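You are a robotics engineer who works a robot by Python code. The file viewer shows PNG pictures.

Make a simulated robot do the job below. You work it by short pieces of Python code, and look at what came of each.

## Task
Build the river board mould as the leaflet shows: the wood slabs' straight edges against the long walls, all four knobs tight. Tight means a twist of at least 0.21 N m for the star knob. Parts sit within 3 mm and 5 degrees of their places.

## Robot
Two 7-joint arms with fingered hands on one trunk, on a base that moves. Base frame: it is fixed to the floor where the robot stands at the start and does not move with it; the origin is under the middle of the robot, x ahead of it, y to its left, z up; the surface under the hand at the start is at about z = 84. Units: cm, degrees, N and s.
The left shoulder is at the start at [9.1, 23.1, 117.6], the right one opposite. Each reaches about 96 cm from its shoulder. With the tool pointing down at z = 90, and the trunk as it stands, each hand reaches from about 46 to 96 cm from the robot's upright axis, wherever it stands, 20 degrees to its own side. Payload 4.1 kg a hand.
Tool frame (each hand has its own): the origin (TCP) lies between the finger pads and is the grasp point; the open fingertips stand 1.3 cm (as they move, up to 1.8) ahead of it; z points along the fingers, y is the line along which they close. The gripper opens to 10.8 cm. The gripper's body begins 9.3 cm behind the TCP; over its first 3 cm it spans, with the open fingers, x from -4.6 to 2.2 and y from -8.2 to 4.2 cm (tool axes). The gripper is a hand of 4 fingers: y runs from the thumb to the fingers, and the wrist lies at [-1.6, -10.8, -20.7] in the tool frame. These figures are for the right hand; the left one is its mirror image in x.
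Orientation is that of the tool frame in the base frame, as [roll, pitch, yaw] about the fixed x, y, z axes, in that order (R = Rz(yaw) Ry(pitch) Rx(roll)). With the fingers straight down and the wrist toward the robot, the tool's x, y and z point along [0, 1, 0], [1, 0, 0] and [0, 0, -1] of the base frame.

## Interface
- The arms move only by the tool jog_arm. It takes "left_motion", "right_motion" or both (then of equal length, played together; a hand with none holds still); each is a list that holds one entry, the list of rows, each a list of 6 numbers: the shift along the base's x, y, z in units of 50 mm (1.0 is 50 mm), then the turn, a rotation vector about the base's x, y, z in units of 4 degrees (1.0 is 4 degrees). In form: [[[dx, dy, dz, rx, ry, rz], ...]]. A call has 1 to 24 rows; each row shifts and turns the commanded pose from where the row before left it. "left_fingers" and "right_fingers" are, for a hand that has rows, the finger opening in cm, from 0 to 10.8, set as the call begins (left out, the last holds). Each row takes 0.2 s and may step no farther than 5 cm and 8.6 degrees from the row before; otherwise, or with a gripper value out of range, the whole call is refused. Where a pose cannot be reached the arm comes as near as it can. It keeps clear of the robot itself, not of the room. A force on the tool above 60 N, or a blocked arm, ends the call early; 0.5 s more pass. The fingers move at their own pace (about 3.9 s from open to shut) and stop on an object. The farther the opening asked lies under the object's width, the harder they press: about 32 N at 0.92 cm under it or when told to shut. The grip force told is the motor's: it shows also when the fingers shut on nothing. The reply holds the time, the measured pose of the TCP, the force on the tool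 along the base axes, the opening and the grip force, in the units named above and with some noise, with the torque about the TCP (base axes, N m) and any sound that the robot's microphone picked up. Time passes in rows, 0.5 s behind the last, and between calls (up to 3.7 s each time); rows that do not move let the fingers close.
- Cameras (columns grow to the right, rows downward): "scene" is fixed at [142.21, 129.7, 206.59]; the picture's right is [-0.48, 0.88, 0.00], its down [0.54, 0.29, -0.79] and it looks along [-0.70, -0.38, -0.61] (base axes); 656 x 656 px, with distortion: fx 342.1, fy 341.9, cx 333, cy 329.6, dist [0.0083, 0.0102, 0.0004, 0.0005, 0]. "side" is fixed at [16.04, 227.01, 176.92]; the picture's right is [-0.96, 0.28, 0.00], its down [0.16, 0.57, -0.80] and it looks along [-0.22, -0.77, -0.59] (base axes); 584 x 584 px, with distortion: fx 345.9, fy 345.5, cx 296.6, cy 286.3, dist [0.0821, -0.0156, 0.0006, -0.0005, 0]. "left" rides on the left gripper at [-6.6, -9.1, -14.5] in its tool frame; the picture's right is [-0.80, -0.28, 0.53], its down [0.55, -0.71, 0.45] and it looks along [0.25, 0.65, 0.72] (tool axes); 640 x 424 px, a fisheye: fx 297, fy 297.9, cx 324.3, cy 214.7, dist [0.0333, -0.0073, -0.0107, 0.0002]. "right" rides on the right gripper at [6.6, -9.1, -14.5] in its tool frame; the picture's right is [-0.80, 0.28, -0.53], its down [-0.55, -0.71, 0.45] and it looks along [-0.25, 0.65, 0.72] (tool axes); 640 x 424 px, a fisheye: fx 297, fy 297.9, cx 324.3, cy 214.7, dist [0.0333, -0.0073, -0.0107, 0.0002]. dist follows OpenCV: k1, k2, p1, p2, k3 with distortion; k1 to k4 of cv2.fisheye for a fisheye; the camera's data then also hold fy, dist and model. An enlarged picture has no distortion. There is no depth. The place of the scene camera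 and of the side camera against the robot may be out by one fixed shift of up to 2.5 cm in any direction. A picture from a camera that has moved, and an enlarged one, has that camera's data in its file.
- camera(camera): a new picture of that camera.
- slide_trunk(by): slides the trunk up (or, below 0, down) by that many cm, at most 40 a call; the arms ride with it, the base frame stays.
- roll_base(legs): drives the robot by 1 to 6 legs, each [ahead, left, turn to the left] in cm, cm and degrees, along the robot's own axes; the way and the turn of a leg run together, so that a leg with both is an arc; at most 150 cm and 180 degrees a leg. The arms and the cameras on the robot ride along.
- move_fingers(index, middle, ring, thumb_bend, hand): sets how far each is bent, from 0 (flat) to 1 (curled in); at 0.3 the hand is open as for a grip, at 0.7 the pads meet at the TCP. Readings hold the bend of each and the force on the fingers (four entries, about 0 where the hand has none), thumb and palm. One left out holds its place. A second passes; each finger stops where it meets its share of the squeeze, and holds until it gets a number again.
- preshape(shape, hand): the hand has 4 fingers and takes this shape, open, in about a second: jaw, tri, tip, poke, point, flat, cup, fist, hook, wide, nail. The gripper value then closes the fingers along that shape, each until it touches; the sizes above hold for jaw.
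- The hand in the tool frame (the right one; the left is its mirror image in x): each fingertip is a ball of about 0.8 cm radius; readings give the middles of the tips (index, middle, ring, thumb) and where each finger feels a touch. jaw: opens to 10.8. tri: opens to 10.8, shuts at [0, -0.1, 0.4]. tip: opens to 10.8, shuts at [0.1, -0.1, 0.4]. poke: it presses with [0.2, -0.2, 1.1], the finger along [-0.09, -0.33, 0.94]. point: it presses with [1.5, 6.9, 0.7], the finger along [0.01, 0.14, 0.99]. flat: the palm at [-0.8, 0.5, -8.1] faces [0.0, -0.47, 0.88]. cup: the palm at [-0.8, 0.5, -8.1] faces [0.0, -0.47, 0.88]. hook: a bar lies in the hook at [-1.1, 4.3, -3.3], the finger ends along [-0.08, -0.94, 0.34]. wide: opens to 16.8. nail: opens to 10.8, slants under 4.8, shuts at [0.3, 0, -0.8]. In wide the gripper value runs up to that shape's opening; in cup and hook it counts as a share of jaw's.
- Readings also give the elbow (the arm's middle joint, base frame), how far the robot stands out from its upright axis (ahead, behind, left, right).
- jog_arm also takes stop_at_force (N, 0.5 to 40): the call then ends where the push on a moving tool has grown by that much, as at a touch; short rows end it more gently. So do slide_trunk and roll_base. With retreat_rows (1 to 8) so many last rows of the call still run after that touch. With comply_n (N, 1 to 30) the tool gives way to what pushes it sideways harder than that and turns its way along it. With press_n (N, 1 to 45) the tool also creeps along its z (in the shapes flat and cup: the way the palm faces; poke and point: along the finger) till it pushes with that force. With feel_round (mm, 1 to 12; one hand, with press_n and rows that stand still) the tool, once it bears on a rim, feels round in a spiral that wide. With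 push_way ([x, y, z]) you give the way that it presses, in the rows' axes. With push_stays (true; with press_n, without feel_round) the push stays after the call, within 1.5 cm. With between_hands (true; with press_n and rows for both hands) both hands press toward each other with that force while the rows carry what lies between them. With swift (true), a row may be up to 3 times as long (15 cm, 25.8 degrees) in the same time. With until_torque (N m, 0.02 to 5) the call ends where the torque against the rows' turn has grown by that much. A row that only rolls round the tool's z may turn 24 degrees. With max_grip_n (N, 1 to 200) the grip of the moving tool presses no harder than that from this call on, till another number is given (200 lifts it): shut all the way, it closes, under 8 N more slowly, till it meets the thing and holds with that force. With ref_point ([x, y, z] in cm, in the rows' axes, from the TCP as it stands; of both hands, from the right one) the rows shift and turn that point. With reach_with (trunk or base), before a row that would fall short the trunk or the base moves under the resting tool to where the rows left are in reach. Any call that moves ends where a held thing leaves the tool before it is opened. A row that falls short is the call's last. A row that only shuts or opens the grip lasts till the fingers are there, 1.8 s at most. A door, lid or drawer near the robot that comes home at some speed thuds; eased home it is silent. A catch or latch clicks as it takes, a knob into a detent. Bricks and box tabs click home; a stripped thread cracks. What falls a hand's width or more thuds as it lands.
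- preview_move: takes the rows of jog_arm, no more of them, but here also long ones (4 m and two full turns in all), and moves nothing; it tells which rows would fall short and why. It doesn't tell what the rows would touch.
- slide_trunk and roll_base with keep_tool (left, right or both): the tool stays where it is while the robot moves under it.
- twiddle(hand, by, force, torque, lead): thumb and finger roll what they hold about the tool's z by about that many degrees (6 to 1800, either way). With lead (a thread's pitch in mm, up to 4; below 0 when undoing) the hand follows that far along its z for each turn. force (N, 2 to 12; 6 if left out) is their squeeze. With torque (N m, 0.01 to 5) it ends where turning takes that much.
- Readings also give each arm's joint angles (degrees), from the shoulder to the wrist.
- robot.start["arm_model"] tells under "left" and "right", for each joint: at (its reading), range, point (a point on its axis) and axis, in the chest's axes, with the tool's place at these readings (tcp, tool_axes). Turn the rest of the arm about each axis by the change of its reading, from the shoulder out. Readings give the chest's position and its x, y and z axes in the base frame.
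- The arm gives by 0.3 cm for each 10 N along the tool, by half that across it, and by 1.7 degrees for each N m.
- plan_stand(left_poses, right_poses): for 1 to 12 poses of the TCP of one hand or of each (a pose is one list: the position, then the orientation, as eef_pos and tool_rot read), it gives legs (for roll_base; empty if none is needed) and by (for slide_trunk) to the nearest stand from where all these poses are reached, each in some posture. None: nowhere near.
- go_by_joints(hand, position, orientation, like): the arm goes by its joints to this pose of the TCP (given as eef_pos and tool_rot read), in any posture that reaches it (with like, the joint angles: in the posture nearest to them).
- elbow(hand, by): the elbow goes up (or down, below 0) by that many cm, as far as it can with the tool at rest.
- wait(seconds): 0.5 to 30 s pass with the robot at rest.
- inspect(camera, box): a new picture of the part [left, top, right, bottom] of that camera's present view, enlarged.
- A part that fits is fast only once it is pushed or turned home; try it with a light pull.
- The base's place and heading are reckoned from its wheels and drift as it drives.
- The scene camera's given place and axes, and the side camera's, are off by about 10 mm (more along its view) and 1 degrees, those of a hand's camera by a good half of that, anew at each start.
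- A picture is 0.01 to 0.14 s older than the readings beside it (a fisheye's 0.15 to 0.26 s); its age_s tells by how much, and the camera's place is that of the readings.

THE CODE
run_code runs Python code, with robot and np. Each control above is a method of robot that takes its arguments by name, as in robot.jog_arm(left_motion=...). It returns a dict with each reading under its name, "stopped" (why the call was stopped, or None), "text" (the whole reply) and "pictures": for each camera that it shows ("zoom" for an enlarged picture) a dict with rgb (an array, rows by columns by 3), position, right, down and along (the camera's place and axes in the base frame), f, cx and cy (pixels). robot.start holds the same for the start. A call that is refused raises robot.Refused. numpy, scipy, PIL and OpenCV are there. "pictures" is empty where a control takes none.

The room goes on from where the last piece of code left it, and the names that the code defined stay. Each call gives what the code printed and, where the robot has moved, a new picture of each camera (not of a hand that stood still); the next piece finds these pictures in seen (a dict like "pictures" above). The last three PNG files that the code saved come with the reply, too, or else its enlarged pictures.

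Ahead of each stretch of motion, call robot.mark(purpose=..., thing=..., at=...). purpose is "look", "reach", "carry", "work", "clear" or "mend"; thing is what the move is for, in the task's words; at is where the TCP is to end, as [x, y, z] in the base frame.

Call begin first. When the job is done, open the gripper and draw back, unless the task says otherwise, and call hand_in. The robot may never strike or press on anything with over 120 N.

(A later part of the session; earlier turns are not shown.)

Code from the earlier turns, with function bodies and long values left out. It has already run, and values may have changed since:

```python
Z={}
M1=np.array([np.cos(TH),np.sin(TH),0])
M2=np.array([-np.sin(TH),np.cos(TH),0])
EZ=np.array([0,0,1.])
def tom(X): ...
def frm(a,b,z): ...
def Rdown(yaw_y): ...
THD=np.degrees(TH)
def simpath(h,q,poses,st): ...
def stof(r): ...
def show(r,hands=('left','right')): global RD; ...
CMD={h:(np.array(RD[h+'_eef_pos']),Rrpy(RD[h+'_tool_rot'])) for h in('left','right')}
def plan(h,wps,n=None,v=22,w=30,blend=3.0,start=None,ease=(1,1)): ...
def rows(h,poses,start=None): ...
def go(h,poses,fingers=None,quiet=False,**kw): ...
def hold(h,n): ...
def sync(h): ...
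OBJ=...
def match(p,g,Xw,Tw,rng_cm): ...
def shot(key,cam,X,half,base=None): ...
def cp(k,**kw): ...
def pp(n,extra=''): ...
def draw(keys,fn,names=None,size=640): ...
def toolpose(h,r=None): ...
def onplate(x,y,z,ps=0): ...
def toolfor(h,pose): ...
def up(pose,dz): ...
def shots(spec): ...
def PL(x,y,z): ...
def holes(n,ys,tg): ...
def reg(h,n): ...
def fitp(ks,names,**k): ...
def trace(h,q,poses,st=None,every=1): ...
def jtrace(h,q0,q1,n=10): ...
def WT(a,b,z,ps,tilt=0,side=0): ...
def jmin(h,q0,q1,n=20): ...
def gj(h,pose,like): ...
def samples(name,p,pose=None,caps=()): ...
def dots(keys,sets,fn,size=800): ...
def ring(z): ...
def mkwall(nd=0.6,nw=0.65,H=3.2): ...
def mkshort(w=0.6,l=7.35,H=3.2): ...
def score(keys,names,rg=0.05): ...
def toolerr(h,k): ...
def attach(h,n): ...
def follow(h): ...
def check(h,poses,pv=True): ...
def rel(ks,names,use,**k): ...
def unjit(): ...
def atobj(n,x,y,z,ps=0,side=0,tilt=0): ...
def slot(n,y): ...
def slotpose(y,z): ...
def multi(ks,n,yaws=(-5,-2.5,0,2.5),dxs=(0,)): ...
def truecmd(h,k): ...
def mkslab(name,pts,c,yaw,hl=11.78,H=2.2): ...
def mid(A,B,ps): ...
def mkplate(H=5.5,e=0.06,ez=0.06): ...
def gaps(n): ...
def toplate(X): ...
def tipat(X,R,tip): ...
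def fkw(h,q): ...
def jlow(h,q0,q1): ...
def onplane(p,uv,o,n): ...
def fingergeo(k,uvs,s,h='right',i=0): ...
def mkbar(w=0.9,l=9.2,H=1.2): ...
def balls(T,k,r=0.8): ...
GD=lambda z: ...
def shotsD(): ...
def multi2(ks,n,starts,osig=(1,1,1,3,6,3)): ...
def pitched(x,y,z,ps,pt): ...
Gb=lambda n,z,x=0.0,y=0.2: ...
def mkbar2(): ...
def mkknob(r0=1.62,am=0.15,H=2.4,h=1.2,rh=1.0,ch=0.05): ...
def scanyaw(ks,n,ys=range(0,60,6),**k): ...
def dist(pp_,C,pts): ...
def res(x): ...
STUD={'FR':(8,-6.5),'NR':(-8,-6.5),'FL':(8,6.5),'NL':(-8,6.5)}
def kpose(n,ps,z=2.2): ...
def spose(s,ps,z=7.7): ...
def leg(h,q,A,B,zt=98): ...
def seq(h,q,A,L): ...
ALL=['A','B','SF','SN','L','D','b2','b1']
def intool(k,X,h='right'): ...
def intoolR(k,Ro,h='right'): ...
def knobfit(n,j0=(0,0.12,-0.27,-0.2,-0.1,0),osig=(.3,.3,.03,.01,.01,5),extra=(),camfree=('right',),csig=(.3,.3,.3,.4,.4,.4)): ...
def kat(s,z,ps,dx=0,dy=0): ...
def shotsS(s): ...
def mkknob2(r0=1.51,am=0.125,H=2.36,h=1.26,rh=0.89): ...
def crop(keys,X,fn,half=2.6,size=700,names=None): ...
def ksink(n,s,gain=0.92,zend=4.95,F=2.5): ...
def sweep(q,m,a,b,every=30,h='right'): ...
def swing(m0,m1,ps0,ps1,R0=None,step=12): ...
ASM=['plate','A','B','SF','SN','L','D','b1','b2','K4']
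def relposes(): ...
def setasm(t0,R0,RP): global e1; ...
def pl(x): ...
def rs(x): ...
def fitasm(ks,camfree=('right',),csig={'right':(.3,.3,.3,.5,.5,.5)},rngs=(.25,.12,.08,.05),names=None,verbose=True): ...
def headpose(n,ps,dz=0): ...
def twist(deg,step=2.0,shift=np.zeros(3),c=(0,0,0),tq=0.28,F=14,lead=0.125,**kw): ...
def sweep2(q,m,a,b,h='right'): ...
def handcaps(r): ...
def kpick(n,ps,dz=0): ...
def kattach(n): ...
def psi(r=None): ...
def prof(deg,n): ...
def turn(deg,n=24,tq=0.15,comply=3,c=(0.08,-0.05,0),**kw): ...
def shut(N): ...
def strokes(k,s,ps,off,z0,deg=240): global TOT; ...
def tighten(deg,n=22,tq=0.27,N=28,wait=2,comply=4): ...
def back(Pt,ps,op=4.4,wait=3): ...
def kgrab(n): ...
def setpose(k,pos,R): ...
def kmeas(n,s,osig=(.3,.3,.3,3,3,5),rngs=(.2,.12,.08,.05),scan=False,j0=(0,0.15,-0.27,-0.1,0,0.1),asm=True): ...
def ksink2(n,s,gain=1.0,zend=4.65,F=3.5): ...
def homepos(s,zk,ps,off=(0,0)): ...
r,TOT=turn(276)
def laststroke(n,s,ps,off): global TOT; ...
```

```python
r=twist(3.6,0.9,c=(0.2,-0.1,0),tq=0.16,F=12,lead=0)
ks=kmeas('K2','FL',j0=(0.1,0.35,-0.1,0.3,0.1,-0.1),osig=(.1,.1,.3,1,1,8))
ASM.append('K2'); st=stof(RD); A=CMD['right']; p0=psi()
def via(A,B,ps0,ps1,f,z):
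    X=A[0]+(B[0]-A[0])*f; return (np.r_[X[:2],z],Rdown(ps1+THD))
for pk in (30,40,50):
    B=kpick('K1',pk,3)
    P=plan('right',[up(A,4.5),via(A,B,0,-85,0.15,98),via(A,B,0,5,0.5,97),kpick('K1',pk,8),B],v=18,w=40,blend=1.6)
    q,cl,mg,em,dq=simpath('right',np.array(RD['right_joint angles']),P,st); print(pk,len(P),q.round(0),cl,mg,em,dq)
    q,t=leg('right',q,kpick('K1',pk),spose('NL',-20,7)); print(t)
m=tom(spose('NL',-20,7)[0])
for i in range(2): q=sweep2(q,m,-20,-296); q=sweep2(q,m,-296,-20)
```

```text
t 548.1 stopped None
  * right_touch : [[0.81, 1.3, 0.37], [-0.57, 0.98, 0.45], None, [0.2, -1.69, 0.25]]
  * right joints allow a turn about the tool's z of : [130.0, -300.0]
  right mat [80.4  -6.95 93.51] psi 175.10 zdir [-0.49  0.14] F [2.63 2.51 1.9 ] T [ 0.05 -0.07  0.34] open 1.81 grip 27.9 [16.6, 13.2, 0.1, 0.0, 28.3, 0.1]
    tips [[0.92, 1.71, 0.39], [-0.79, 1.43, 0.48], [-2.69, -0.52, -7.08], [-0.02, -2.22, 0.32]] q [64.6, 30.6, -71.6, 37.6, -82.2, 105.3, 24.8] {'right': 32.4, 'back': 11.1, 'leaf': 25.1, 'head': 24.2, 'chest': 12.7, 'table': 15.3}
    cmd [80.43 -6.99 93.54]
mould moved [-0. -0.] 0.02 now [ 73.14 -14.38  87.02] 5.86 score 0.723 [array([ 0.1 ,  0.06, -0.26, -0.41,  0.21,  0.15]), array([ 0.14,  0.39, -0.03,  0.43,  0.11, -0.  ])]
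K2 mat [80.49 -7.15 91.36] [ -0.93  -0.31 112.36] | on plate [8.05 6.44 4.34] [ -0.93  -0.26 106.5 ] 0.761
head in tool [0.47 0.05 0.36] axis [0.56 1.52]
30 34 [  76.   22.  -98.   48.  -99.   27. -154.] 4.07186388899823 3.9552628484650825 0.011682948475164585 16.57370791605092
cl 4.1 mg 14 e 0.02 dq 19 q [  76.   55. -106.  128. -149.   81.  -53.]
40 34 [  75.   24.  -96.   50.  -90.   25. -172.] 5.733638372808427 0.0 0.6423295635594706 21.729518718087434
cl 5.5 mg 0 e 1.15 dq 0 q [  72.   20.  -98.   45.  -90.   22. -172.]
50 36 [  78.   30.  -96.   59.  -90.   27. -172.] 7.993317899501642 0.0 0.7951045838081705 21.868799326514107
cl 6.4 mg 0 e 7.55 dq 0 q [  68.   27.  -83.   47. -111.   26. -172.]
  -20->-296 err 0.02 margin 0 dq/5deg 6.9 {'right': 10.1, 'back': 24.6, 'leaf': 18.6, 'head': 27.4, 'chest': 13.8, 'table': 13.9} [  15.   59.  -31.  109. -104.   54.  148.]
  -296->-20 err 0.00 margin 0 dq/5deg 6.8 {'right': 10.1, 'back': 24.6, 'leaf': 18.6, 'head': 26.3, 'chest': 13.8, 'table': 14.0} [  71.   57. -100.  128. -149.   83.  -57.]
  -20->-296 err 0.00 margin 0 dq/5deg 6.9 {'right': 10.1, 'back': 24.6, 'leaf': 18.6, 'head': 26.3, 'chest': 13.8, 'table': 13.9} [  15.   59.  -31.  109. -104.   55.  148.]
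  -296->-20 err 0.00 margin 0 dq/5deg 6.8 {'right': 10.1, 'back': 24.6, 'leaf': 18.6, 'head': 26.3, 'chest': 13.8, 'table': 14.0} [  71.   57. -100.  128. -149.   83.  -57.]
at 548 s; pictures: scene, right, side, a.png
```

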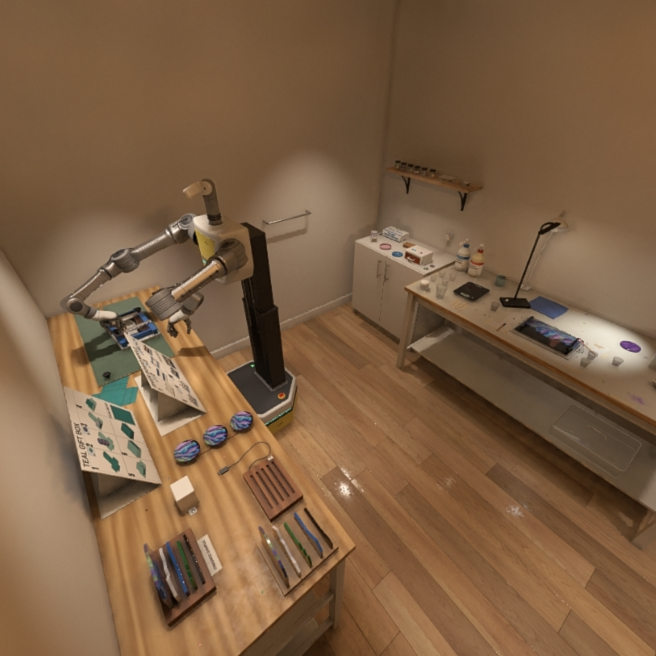

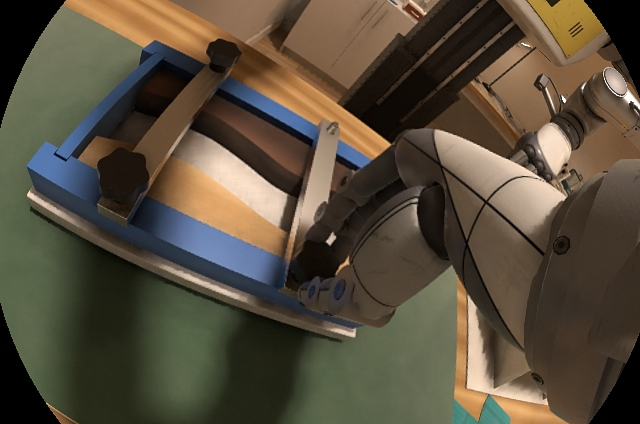

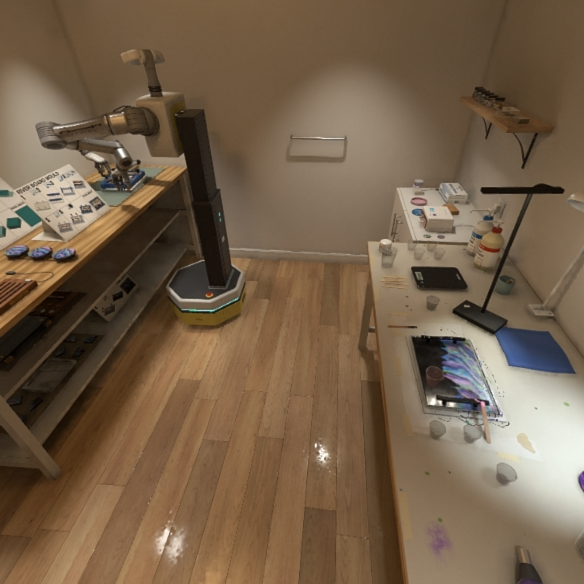

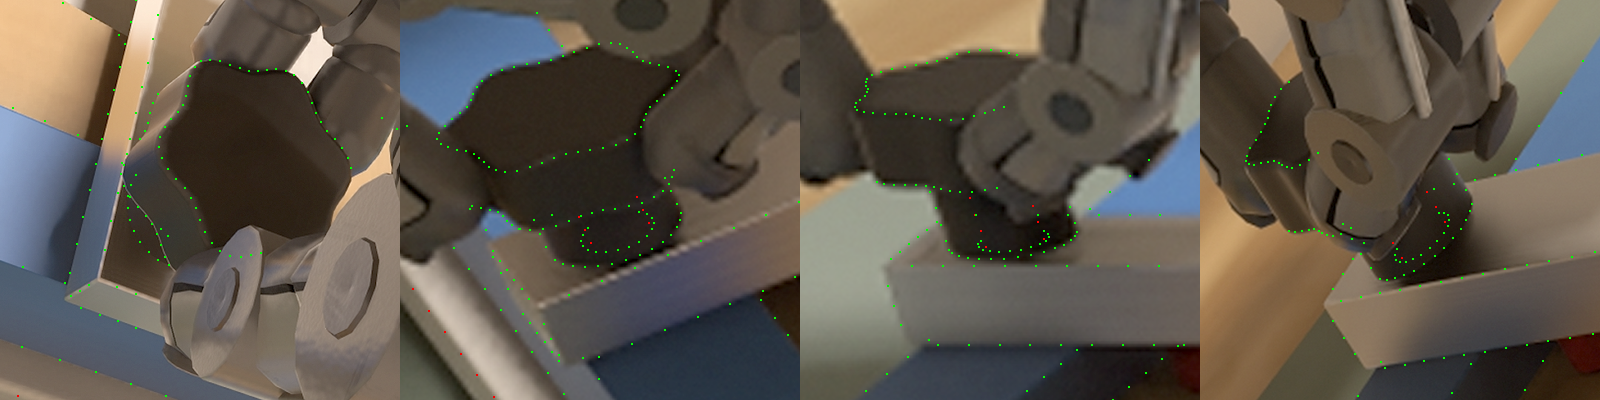

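```python
unjit(); A=CMD['right']; pk=26; B=kpick('K1',pk,3)
P=plan('right',[up(A,4.5),via(A,B,0,-85,0.15,98),via(A,B,0,5,0.45,96.5),(kpick('K1',pk,5.5)[0]-M2*1.0,B[1]),B],v=13,w=41,blend=1.3)
q,cl,mg,em,dq=simpath('right',np.array(RD['right_joint angles']),P,st); print(len(P),q.round(0),cl,mg,em,dq)
print(np.linalg.norm(np.array(rows('right',P))[:,3:],axis=1).max()*4)
robot.mark(purpose='clear',thing='third star knob',at=up(A,4)[0].round(1).tolist())
r=go('right',[A],fingers=4.7)
robot.mark(purpose='reach',thing='fourth star knob',at=kpick('K1',pk)[0].round(1).tolist())
if RD['right_opening']>4 and check('right',P):
    r=go('right',P)
    ks=knobfit('K1',j0=(0.02,0.17,0.0,0.3,0.03,0.1),osig=(.03,.03,.02,.01,.01,2))
    draw(ks,'a.png',size=520)
```

```text
35 [  77.   21.  -99.   49. -104.   28. -144.] 3.264463390020918 3.9159914343416915 0.01944405918739322 11.837748994182363
8.134930495978438
t 551.1 stopped None
  * left_mean force : [0.06, 0.09, 0.11]
  * right_mean force : [0.36, -0.22, 0.26]
  * right joints allow a turn about the tool's z of : [130.0, -300.0]
  right mat [80.19 -7.07 93.47] psi 174.30 zdir [-0.11 -0.09] F [-0.48 -0.42 -0.4 ] T [-0.02  0.01  0.01] open 4.84 grip 0.0 [0.0, 0.0, 0.0, 0.0, 0.1, 0.0]
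    tips [[0.91, 3.08, 0.37], [-0.96, 3.13, 0.39], [-2.7, -0.7, -5.95], [-0.3, -3.18, 0.2]] q [64.4, 31.0, -71.5, 38.5, -82.1, 105.0, 26.1] {'right': 32.1, 'back': 11.3, 'leaf': 25.1, 'head': 24.3, 'chest': 12.8, 'table': 15.4}
    cmd [80.43 -6.99 93.54]
n 35 max step 2.56 cm 8.13 deg sim q [  77.   21.  -99.   49. -104.   28. -145.] clear 3.3 margin 4 err 0.02 dq 12
t 559.5 stopped None
  * right joints allow a turn about the tool's z of : [80.0, 0.0]
  right mat [92.02 15.83 89.94] psi 25.70 zdir [-0.04  0.09] F [-0.31  0.74  0.3 ] T [ 0.04 -0.03 -0.01] open 4.84 grip 0.0 [0.1, 0.0, 0.0, 0.0, 0.1, 0.0]
    tips [[0.91, 3.08, 0.37], [-0.96, 3.13, 0.39], [-2.7, -0.7, -5.95], [-0.3, -3.16, 0.3]] q [80.1, 20.7, -106.1, 50.7, -100.9, 25.3, -140.1] {'right': 41.5, 'back': 10.9, 'leaf': 3.2, 'head': 19.4, 'chest': 10.7, 'table': 11.7}
    cmd [92.14 16.01 89.86]
ri642/K1 125 0.90; sc643/K1 43 1.35; 
K1 mat [92.16 16.1  84.7 ] [-0.    0.   58.61] | on plate [22.03 28.37 -2.33] [-0.04  0.03 52.75] sd [0.02 0.03 0.02 0.01 0.01 0.53]
cam [ 0.21  0.16  0.61 -0.03  0.02  0.03]
head in tool [ 0.59 -0.09  3.04] axis [ 0.1 -0. ]
at 560 s; pictures: scene, right, side, a.png
```

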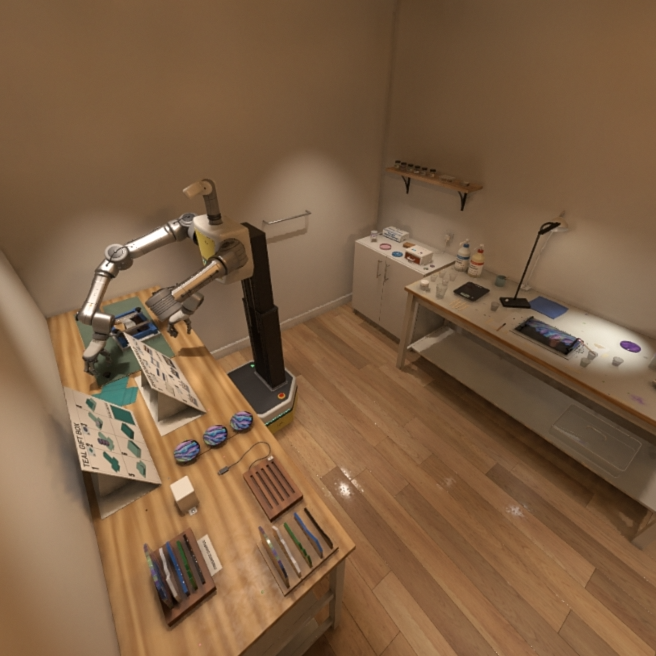

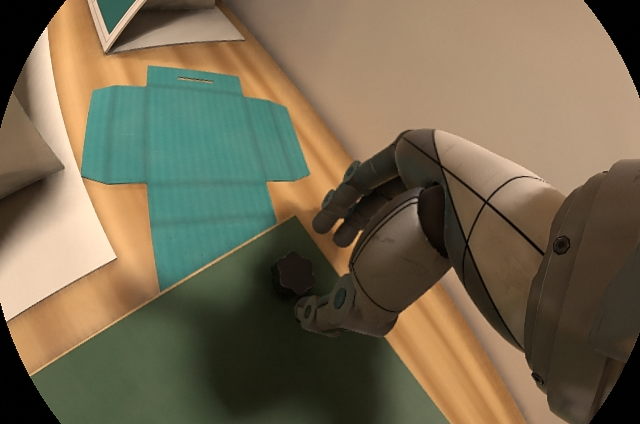

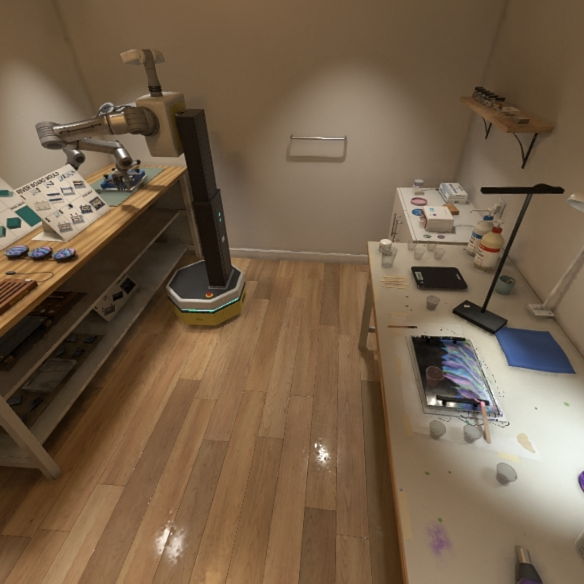

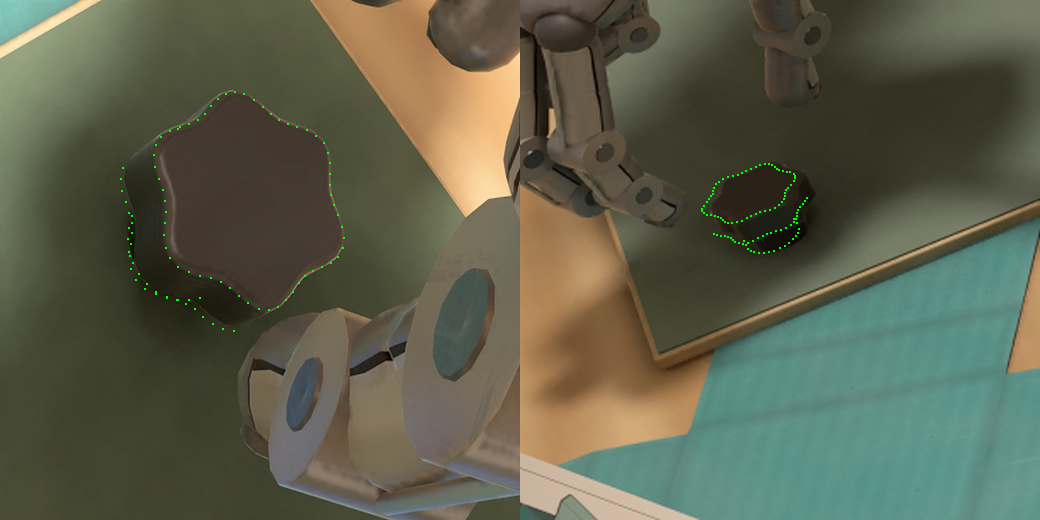

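```python
def kgrab(n,w=0.85):
    c=intool(ks[0],OBJ[n][1]+EZ*1.8); A=CMD['right']; zr=RD['right_eef_pos'][2]-86.49+0.03; cam=np.array([6.6,-9.1,-14.5]); z=c[2]*(1-w)+zr*w; c=cam+(c-cam)*(z-cam[2])/(c[2]-cam[2]); print(c)
    d=A[1]@np.array([c[0]-0.1,c[1]-0.28,0])*0.85
    r=go('right',plan('right',[(A[0]+d-EZ*1.3,A[1]),(A[0]+d-EZ*(c[2]-0.42),A[1])],v=5,blend=0.4),stop_at_force=3)
    if r['stopped']: return False
    r=go('right',hold('right',1),fingers=0,max_grip_n=10)
    f=r['right_finger forces']; return min(f[0],f[1])>1 and f[4]>4
if kgrab('K1'):
    kattach('K1'); A=CMD['right']; Bh=kat('NL',6.2,-20,-0.03,-0.15)
    robot.mark(purpose='carry',thing='fourth star knob',at=kat('NL',4.85,-20)[0].round(1).tolist())
    P=plan('right',[up(A,3),(A[0]+EZ*9.5-M2*9-M1*3,Rdown(16+THD)),(frm(78,-1.5,97.3),Rdown(-2+THD)),up(Bh,1.7),Bh],v=16,w=36,blend=1.8)
    trace('right',np.array(RD['right_joint angles']),P,every=2)
    if check('right',P):
        r=go('right',P); follow('right')
        ks=kmeas('K1','NL',osig=(.4,.4,.4,3,3,8),rngs=(.35,.2,.12,.08,.05),scan=True)
```

```text
[0.46 0.1  3.41]
t 561.6 stopped None
  * right joints allow a turn about the tool's z of : [70.0, 0.0]
  right mat [91.88 16.01 86.82] psi 25.70 zdir [-0. -0.] F [-0.51  0.44 -0.4 ] T [ 0.01 -0.03 -0.02] open 4.84 grip 0.0 [0.1, 0.1, 0.0, 0.0, 0.0, 0.0]
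    tips [[0.91, 3.08, 0.37], [-0.96, 3.13, 0.39], [-2.7, -0.7, -5.95], [-0.3, -3.16, 0.3]] q [76.9, 18.1, -105.9, 46.1, -100.5, 23.6, -142.6] {'right': 42.5, 'back': 11.2, 'leaf': 3.0, 'head': 19.9, 'chest': 10.2, 'table': 8.7}
    cmd [91.87 16.22 86.87]
t 563.7 stopped None
  * left_mean force : [0.03, -0.18, 0.09]
  * right_mean force : [-0.08, 0.11, 0.14]
  * right_touch : [[0.93, 1.23, 0.46], [-0.64, 1.21, 0.41], None, [-0.04, -1.73, 0.32]]
  * right joints allow a turn about the tool's z of : [70.0, 0.0]
  right mat [91.89 16.01 86.83] psi 25.70 zdir [-0. -0.] F [ 0.02 -0.32 -0.4 ] T [0.02 0.03 0.02] open 2.33 grip 7.2 [2.7, 2.8, 0.1, 0.0, 6.1, 0.0]
    tips [[1.0, 1.76, 0.35], [-0.86, 1.66, 0.45], [-2.7, -0.74, -6.5], [-0.15, -2.26, 0.3]] q [76.9, 18.1, -105.9, 46.1, -100.5, 23.6, -142.6] {'right': 42.5, 'back': 11.2, 'leaf': 3.0, 'head': 19.9, 'chest': 10.2, 'table': 8.7}
    cmd [91.87 16.22 86.87]
[ 0.13 -0.15  2.14]
   [92. 16. 87.] [  76.   18. -105.   45.  -98.   23. -146.] 0.01 3.3
   [92. 15. 91.] [  81.   22. -107.   53. -102.   26. -137.] 0.0 4.1
   [90. 10. 94.] [  86.   31. -110.   68. -113.   29. -118.] 0.0 7.9
   [87.  6. 96.] [  89.   38. -110.   81. -123.   36. -102.] 0.0 11.2
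   [82.  2. 97.] [  89.   44. -108.   96. -133.   47.  -86.] 0.0 14.5
   [77. -2. 97.] [  88.   49. -108.  108. -138.   58.  -75.] 0.0 15.7
   [72. -5. 97.] [  86.   53. -108.  118. -142.   68.  -64.] 0.0 16.5
   [66. -8. 97.] [  83.   56. -108.  127. -144.   77.  -55.] 0.0 15.5
   [65. -9. 95.] [  80.   56. -109.  129. -147.   79.  -51.] 0.01 14.0
   [65. -9. 95.] [  80.   56. -109.  129. -147.   79.  -51.] 0.0 14.0
n 18 max step 3.13 cm 4.06 deg sim q [  80.   56. -109.  129. -147.   79.  -51.] clear 3.3 margin 15 err 0.02 dq 11
t 568.5 stopped None
  * right_touch : [[0.8, 1.29, 0.41], [-0.58, 1.11, 0.44], None, [-0.1, -1.65, 0.33]]
  * right joints allow a turn about the tool's z of : [280.0, -130.0]
  right mat [64.55 -8.99 95.34] psi -20.30 zdir [-0.  0.] F [-0.16 -0.39 -1.1 ] T [0.01 0.   0.  ] open 2.3 grip 6.8 [3.6, 2.5, 0.0, 0.0, 5.2, 0.1]
    tips [[0.91, 1.79, 0.44], [-1.01, 1.45, 0.42], [-2.77, -0.43, -7.04], [-0.11, -2.18, 0.35]] q [80.2, 54.8, -108.7, 128.9, -146.5, 80.5, -50.0] {'right': 20.7, 'back': 39.3, 'leaf': 27.7, 'head': 24.5, 'chest': 13.6, 'table': 17.2}
    cmd [64.6  -9.06 95.36]
mould moved [-0.01 -0.03] -0.08 now [ 73.13 -14.41  87.02] 5.78 score 0.734 [array([ 0.  ,  0.02, -0.33, -0.36,  0.15,  0.11]), array([ 0.02,  0.02, -0.45, -0.35, -0.19, -0.1 ])]
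K1 mat [64.5  -8.57 93.47] [-1.18  0.48 19.2 ] | on plate [-8.    6.68  6.45] [-1.23  0.47 13.42] [1.131, 1.127, 1.12, 1.132, 1.233, 1.127]
K1 mat [64.5  -8.55 93.46] [-0.91 -0.61 19.7 ] | on plate [-8.    6.71  6.43] [-0.96 -0.61 13.92] 0.959
head in tool [0.37 0.19 0.29] axis [ 0.47 -1.32]
at 569 s; pictures: scene, right, side, a.png
```

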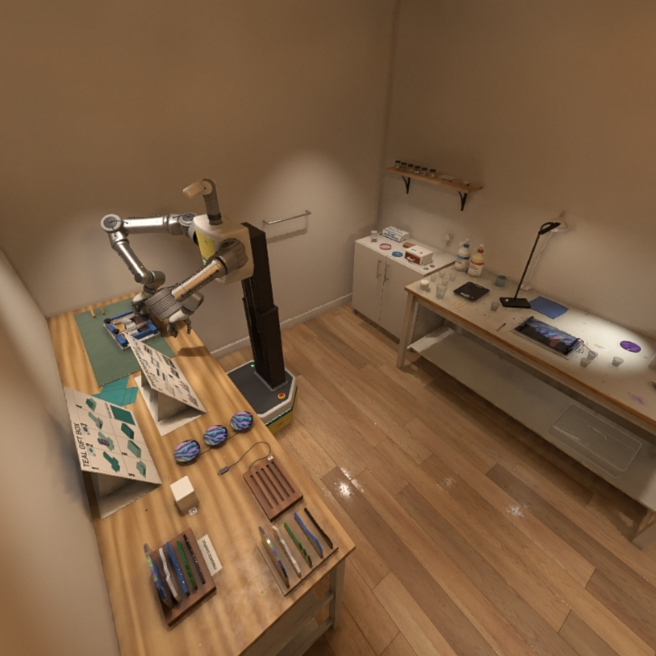

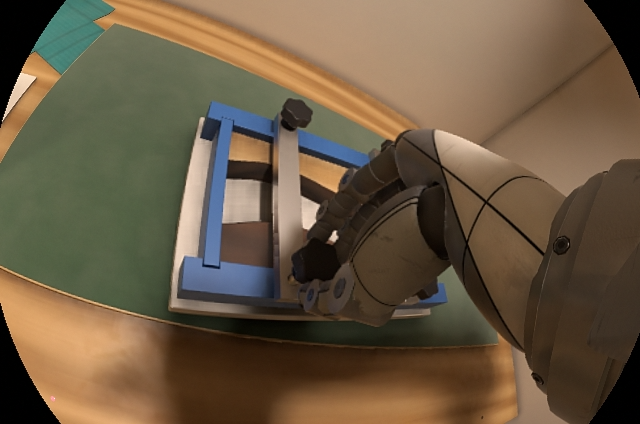

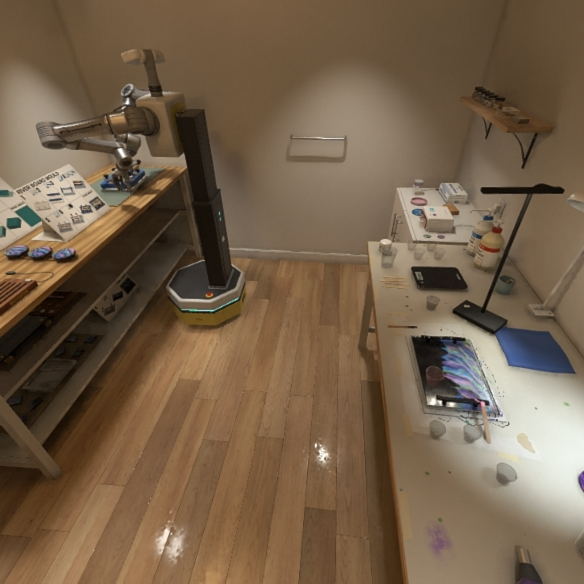

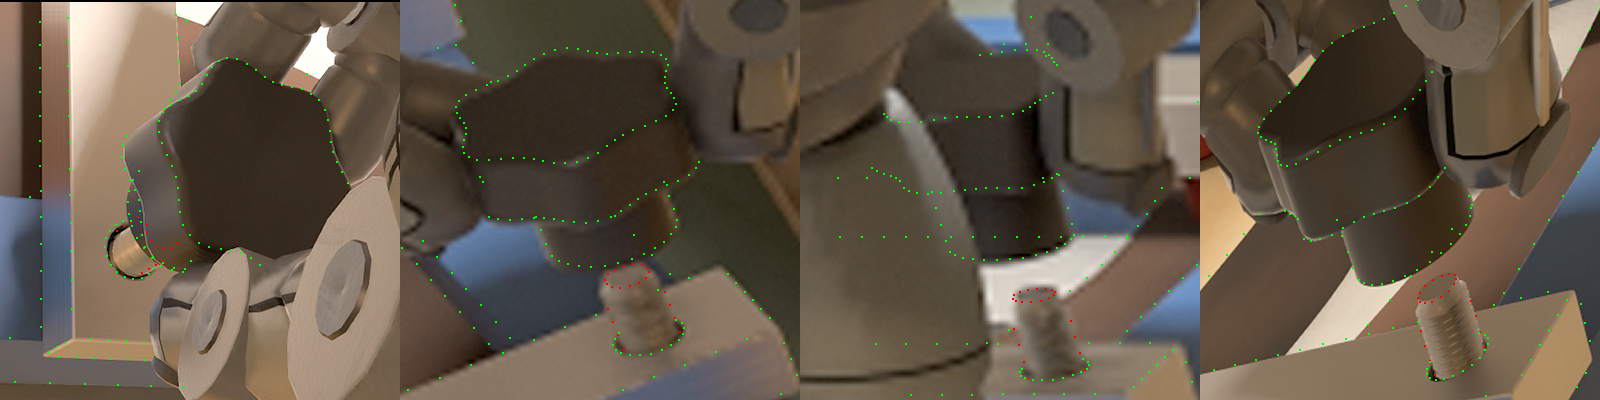

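```python
import inspect as _i
r=ksink('K1','NL',zend=4.65,F=3.5); ks=kmeas('K1','NL')
```

```text
t 570.8 stopped stopped in row 9 (right hand): the force on the tool changed by as much as was asked; the commanded pose now lies on the row's line, as far along as the tool got
  * right_touch : [[0.95, 1.3, 0.51], [-0.49, 1.18, 0.34], None, [0.0, -1.65, 0.27]]
  * right joints allow a turn about the tool's z of : [280.0, -130.0]
  * stopped in row 9 (right hand) : the force on the tool changed by as much as was asked; the commanded pose now lies on the row's line, as far along as the tool got
  right mat [64.53 -9.16 94.37] psi -20.30 zdir [-0.  0.] F [ 0.38 -0.38  1.1 ] T [-0.02  0.02 -0.04] open 2.42 grip 9.1 [4.9, 4.1, 0.0, 0.1, 6.8, 0.0]
    tips [[1.03, 1.85, 0.4], [-0.88, 1.57, 0.37], [-2.77, -0.43, -7.04], [-0.11, -2.18, 0.35]] q [79.0, 54.4, -109.0, 128.3, -147.8, 80.4, -49.6] {'right': 20.6, 'back': 39.5, 'leaf': 27.6, 'head': 24.7, 'chest': 13.5, 'table': 16.3}
    cmd [64.53 -9.16 94.37]
z by reading 5.460851072740747
mould moved [ 0.02 -0.04] -0.04 now [ 73.15 -14.45  87.02] 5.73 score 0.709 [array([-0.  , -0.01, -0.34, -0.38,  0.2 ,  0.13]), array([-0.03, -0.04, -0.22, -0.32, -0.18, -0.09])]
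K1 mat [64.52 -8.77 92.4 ] [-1.5   1.   20.55] | on plate [-8.03  6.52  5.37] [-1.55  1.   14.81] 0.813
head in tool [0.32 0.07 0.23] axis [ 1.78 -0.47]
at 571 s; pictures: scene, right, side, a.png
```

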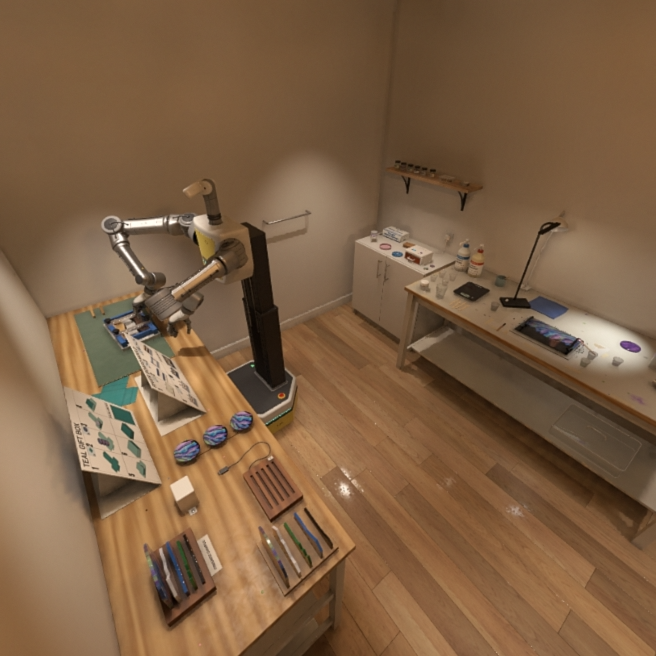

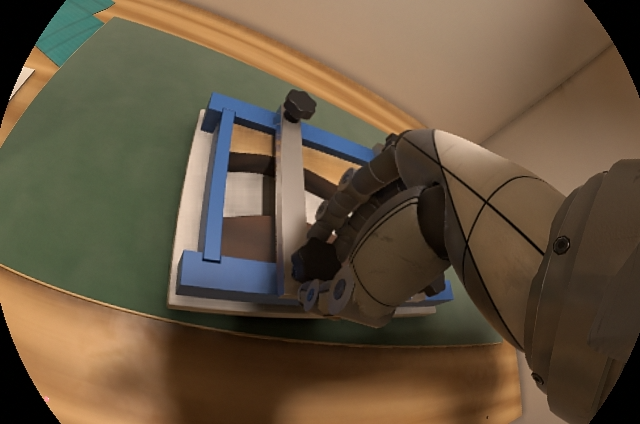

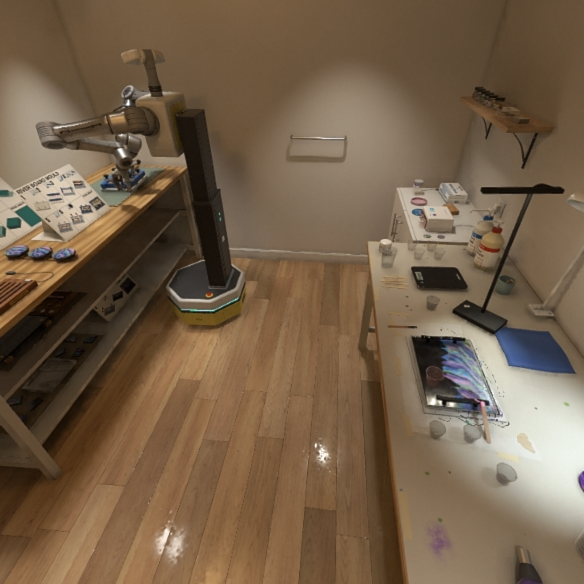

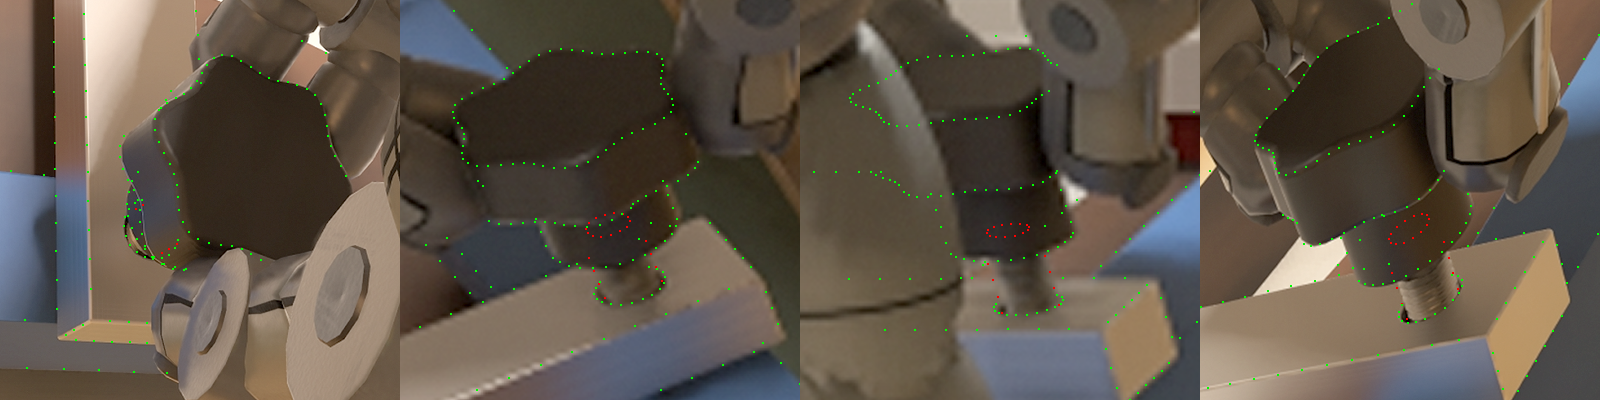

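```python
X=PL(*STUD['NL'],5.1)
k3=shots([('scene',X,4),('side',X,4),('left',X,20)])
from PIL import Image
ims=[Image.fromarray(Z[k]['rgb']) for k in k3]
print([i.size for i in ims])
ims=[i.resize((600,int(600*i.size[1]/i.size[0])),Image.LANCZOS) for i in ims]
o=Image.new('RGB',(1800,max(i.size[1] for i in ims)))
for j,i in enumerate(ims): o.paste(Image.fromarray((255*(np.array(i)/255.)**0.6).astype('uint8')),(600*j,0))
o.save('a.png')
```

```text
[(656, 656), (584, 584), (640, 640)]
at 571 s; pictures: a.png
```

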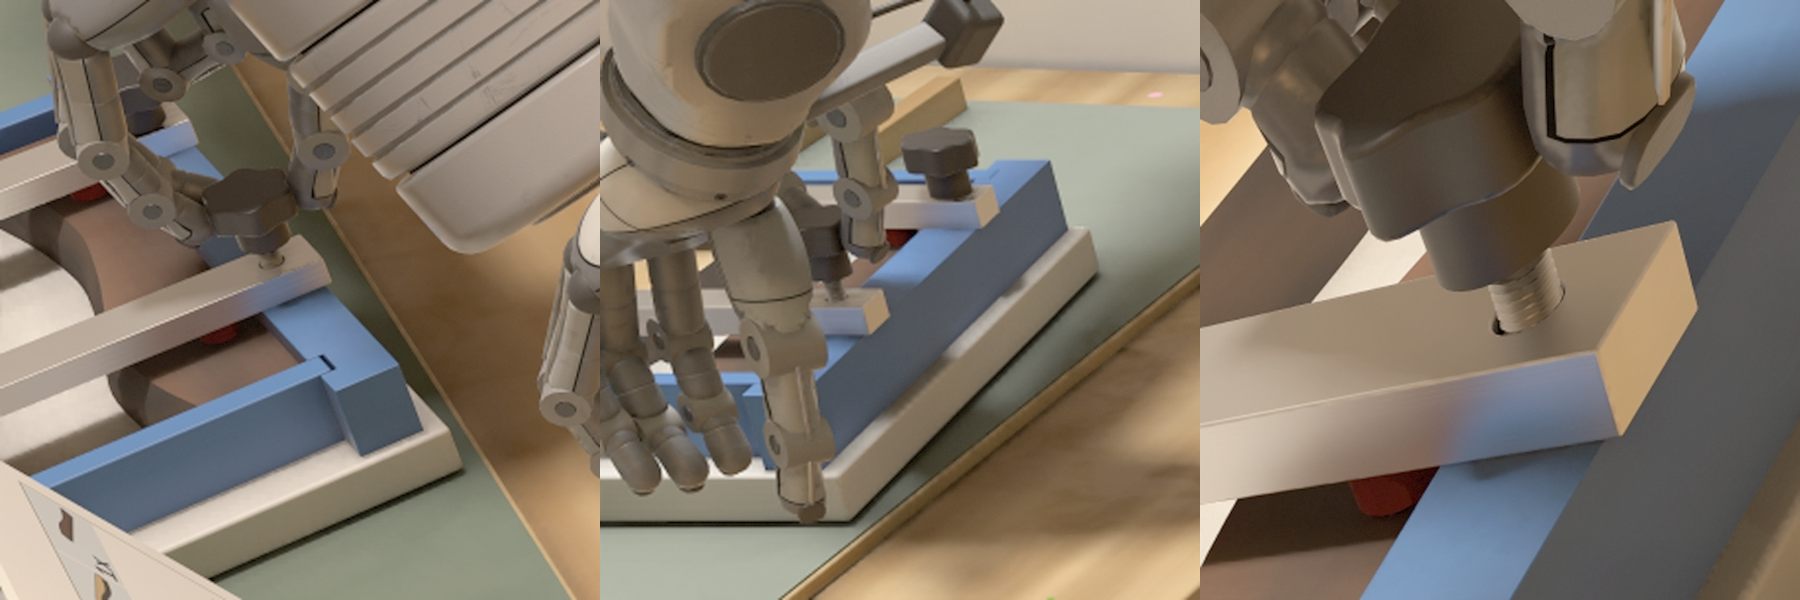

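```python
crop([ks[1],ks[2],k3[2]],X,'a.png',half=1.6,size=600,names=[])
crop([ks[1],ks[2],ks[5]],X,'b.png',half=1.6,size=600)
```

```text
at 571 s; pictures: a.png, b.png
```

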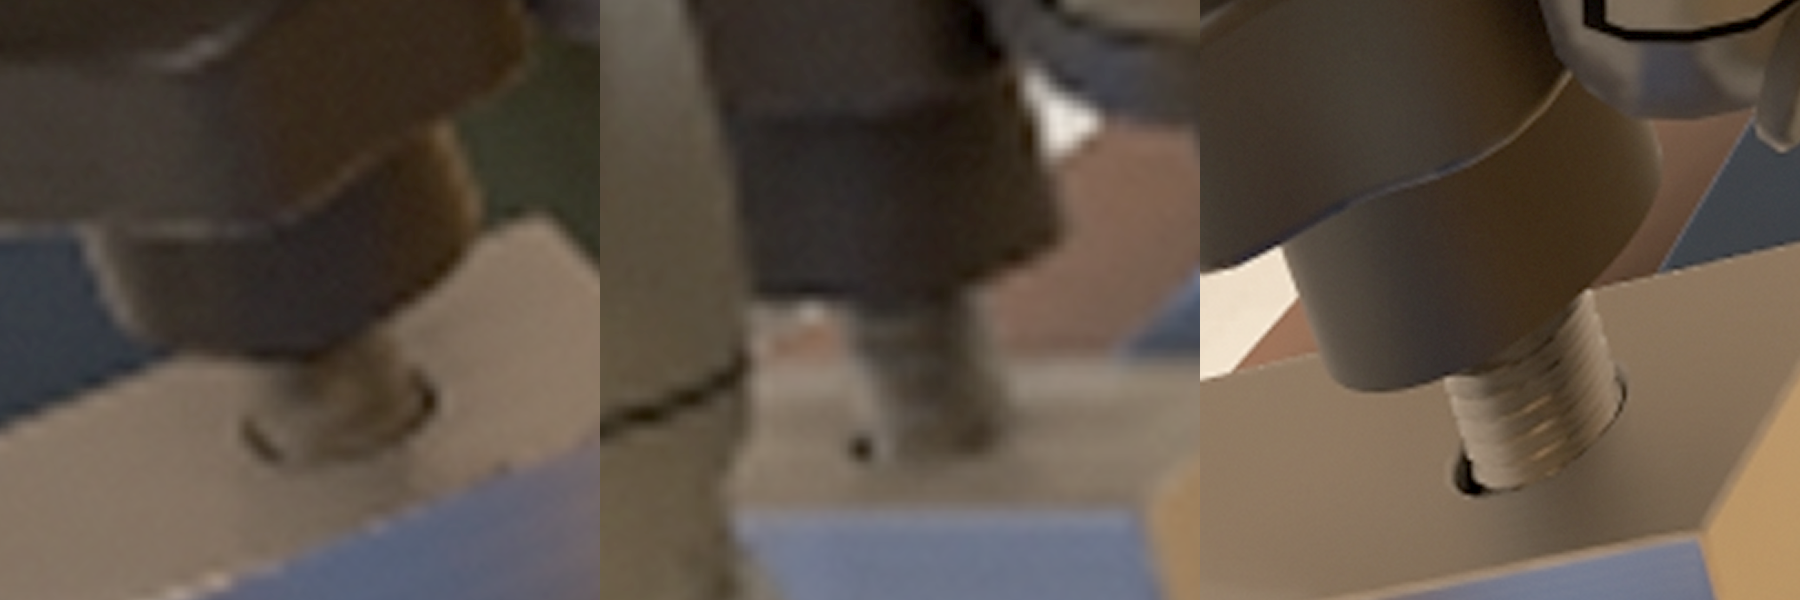

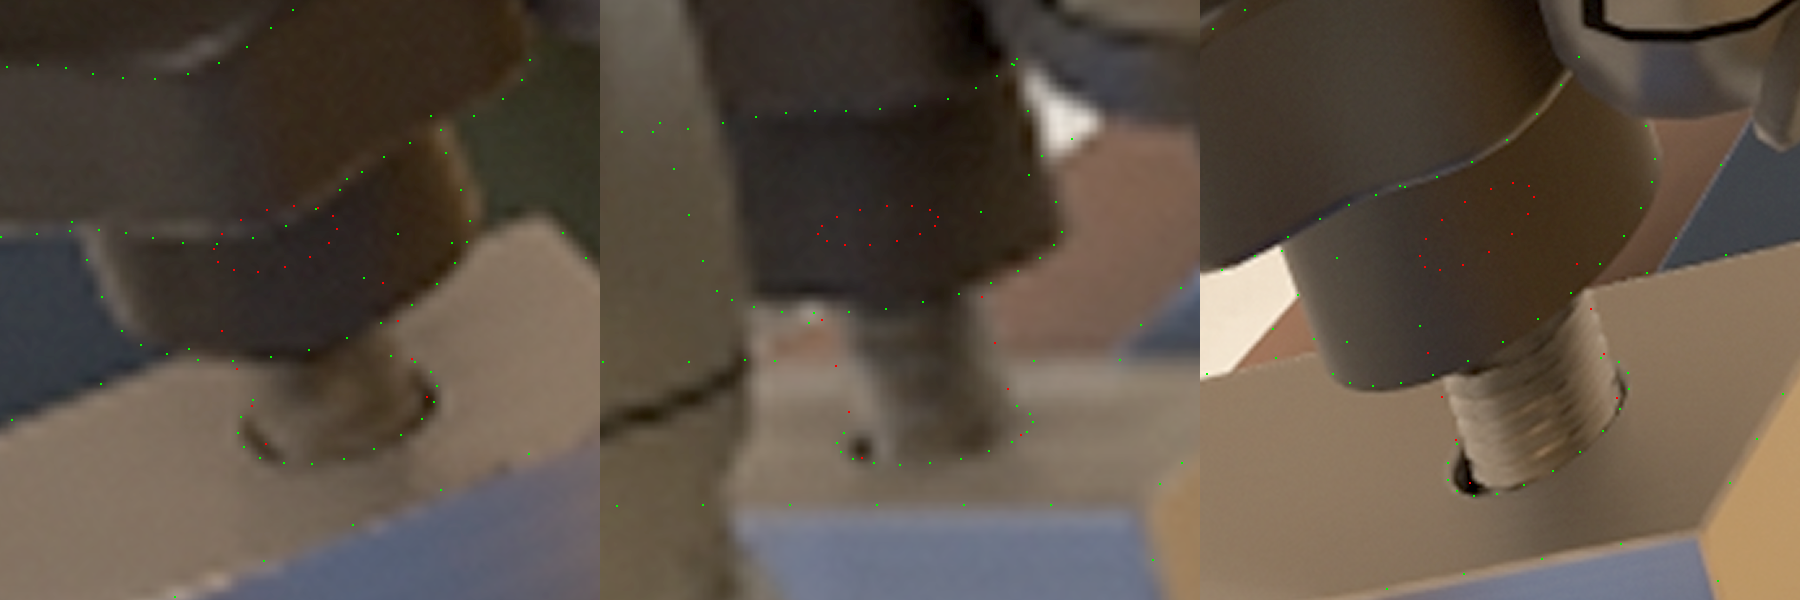

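```python
for k in ks[:3]+ks[5:6]:
    d=OBJ['plate'][2].T@(X-cp(k)['position']); print(k,d/np.linalg.norm(d),np.degrees(np.arctan2(d[1],d[0])))
sv=[OBJ['K1'][1].copy(),OBJ['K1'][2].copy()]
for z in (5.3,5.4,5.5):
    OBJ['K1'][1]=PL(-8.03,6.55,z); OBJ['K1'][2]=sv[1].copy()
    rel(ks,['K1'],ALL,osig=(.3,.3,.002,3,3,5),csig=(.3,.3,.3,.5,.5,.5),rngs=(.2,.12,.08,.05),verbose=False); pp('K1',str(score(ks,['K1'])))
OBJ['K1'][1],OBJ['K1'][2]=sv
# averaged scene and side pictures
av=[]
for cam in ('scene','side'):
    kk=shots([(cam,X,6)]*6); A_=np.mean([Z[k]['rgb'].astype(float) for k in kk],0); Z[kk[0]]['rgb']=A_.astype('uint8'); av.append(kk[0])
kr=shots([('right',X,30)])
crop(av+kr,X,'a.png',half=1.6,size=600,names=[])
```

```text
ri651 [ 0.3  -0.47 -0.83] -57.708214153717684
sc652 [-0.16 -0.84 -0.52] -101.13295514459395
si653 [ 0.41 -0.86 -0.3 ] -64.20445660504717
le656 [ 0.52 -0.73 -0.45] -54.70750040587507
K1 mat [64.6  -8.86 92.32] [-1.79  0.94 20.44] | on plate [-7.97  6.42  5.3 ] [-1.84  0.93 14.7 ] 0.929
K1 mat [64.51 -8.75 92.42] [-1.44  1.1  20.69] | on plate [-8.04  6.55  5.39] [-1.49  1.09 14.95] 0.794
K1 mat [64.4  -8.65 92.52] [ 0.08  2.08 20.98] | on plate [-8.14  6.65  5.49] [ 0.03  2.08 15.25] 0.954
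at 571 s; pictures: a.png
```

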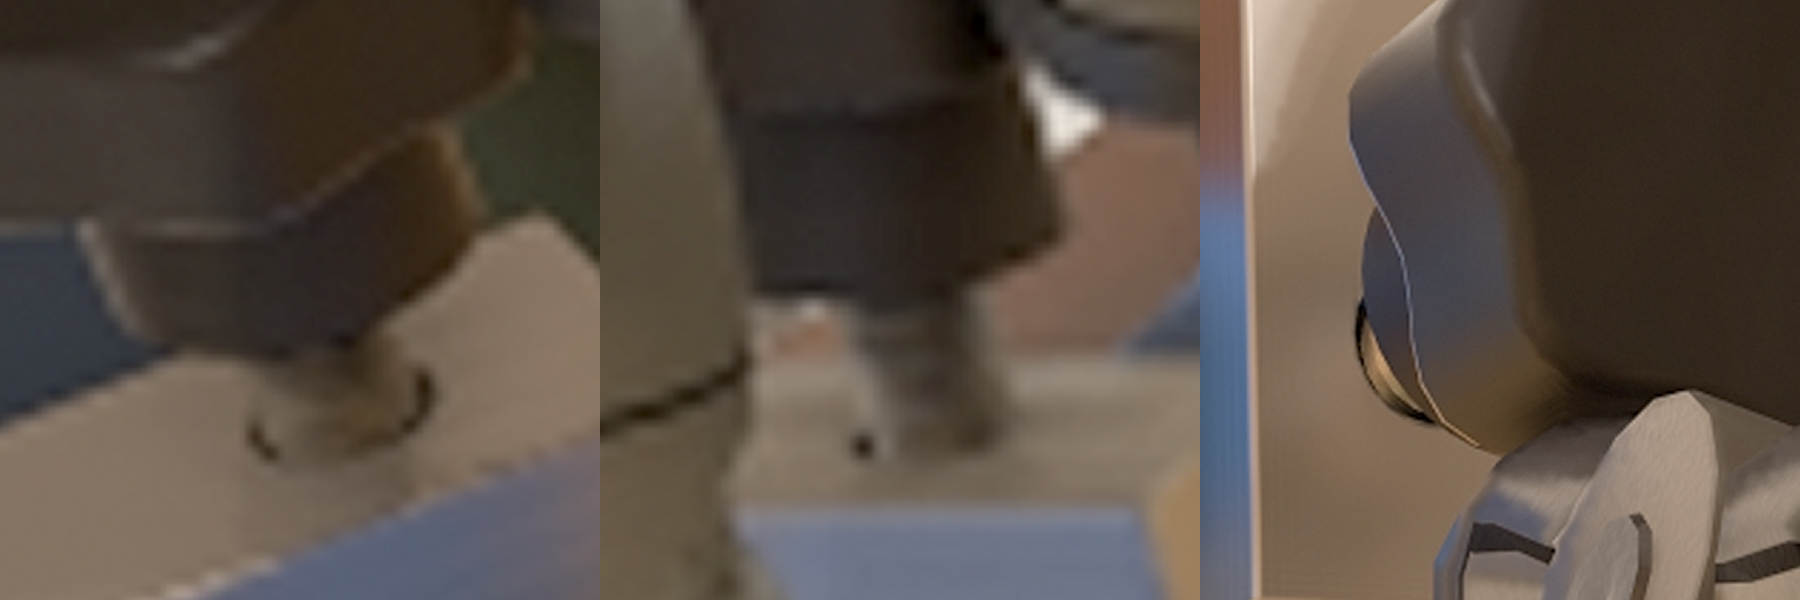

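```python
OBJ['K1'][1]=PL(-8.08,6.59,5.43)
r=ksink2('K1','NL'); ks=kmeas('K1','NL')
```

```text
t 573.4 stopped stopped in row 10 (right hand): the force on the tool changed by as much as was asked; the commanded pose now lies on the row's line, as far along as the tool got
  * right_touch : [[0.91, 1.34, 0.41], [-0.53, 1.03, 0.4], None, [0.04, -1.55, 0.33]]
  * right joints allow a turn about the tool's z of : [280.0, -130.0]
  * stopped in row 10 (right hand) : the force on the tool changed by as much as was asked; the commanded pose now lies on the row's line, as far along as the tool got
  right mat [64.54 -9.24 93.71] psi -20.30 zdir [-0.  0.] F [-0.54 -1.31  3.  ] T [-0.    0.01 -0.02] open 2.19 grip 9.8 [5.2, 2.6, 0.0, 0.1, 8.0, 0.0]
    tips [[1.03, 1.85, 0.4], [-1.05, 1.45, 0.51], [-2.77, -0.43, -7.04], [-0.11, -2.18, 0.35]] q [78.4, 54.3, -109.2, 127.6, -148.5, 79.9, -49.7] {'right': 20.6, 'back': 39.4, 'leaf': 27.5, 'head': 24.8, 'chest': 13.7, 'table': 15.7}
    cmd [64.54 -9.24 93.71]
mould moved [-0.02  0.04] -0.02 now [ 73.13 -14.42  87.02] 5.71 score 0.716 [array([ 0.01, -0.02, -0.33, -0.4 ,  0.14,  0.17]), array([ 0.  , -0.04, -0.32, -0.25,  0.09, -0.03])]
K1 mat [64.54 -8.82 91.9 ] [-0.3  -0.18 20.59] | on plate [-8.01  6.43  4.86] [-0.35 -0.19 14.88] 0.816
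head in tool [0.37 0.07 0.21] axis [ 0.08 -0.43]
at 573 s; pictures: scene, right, side, a.png
```

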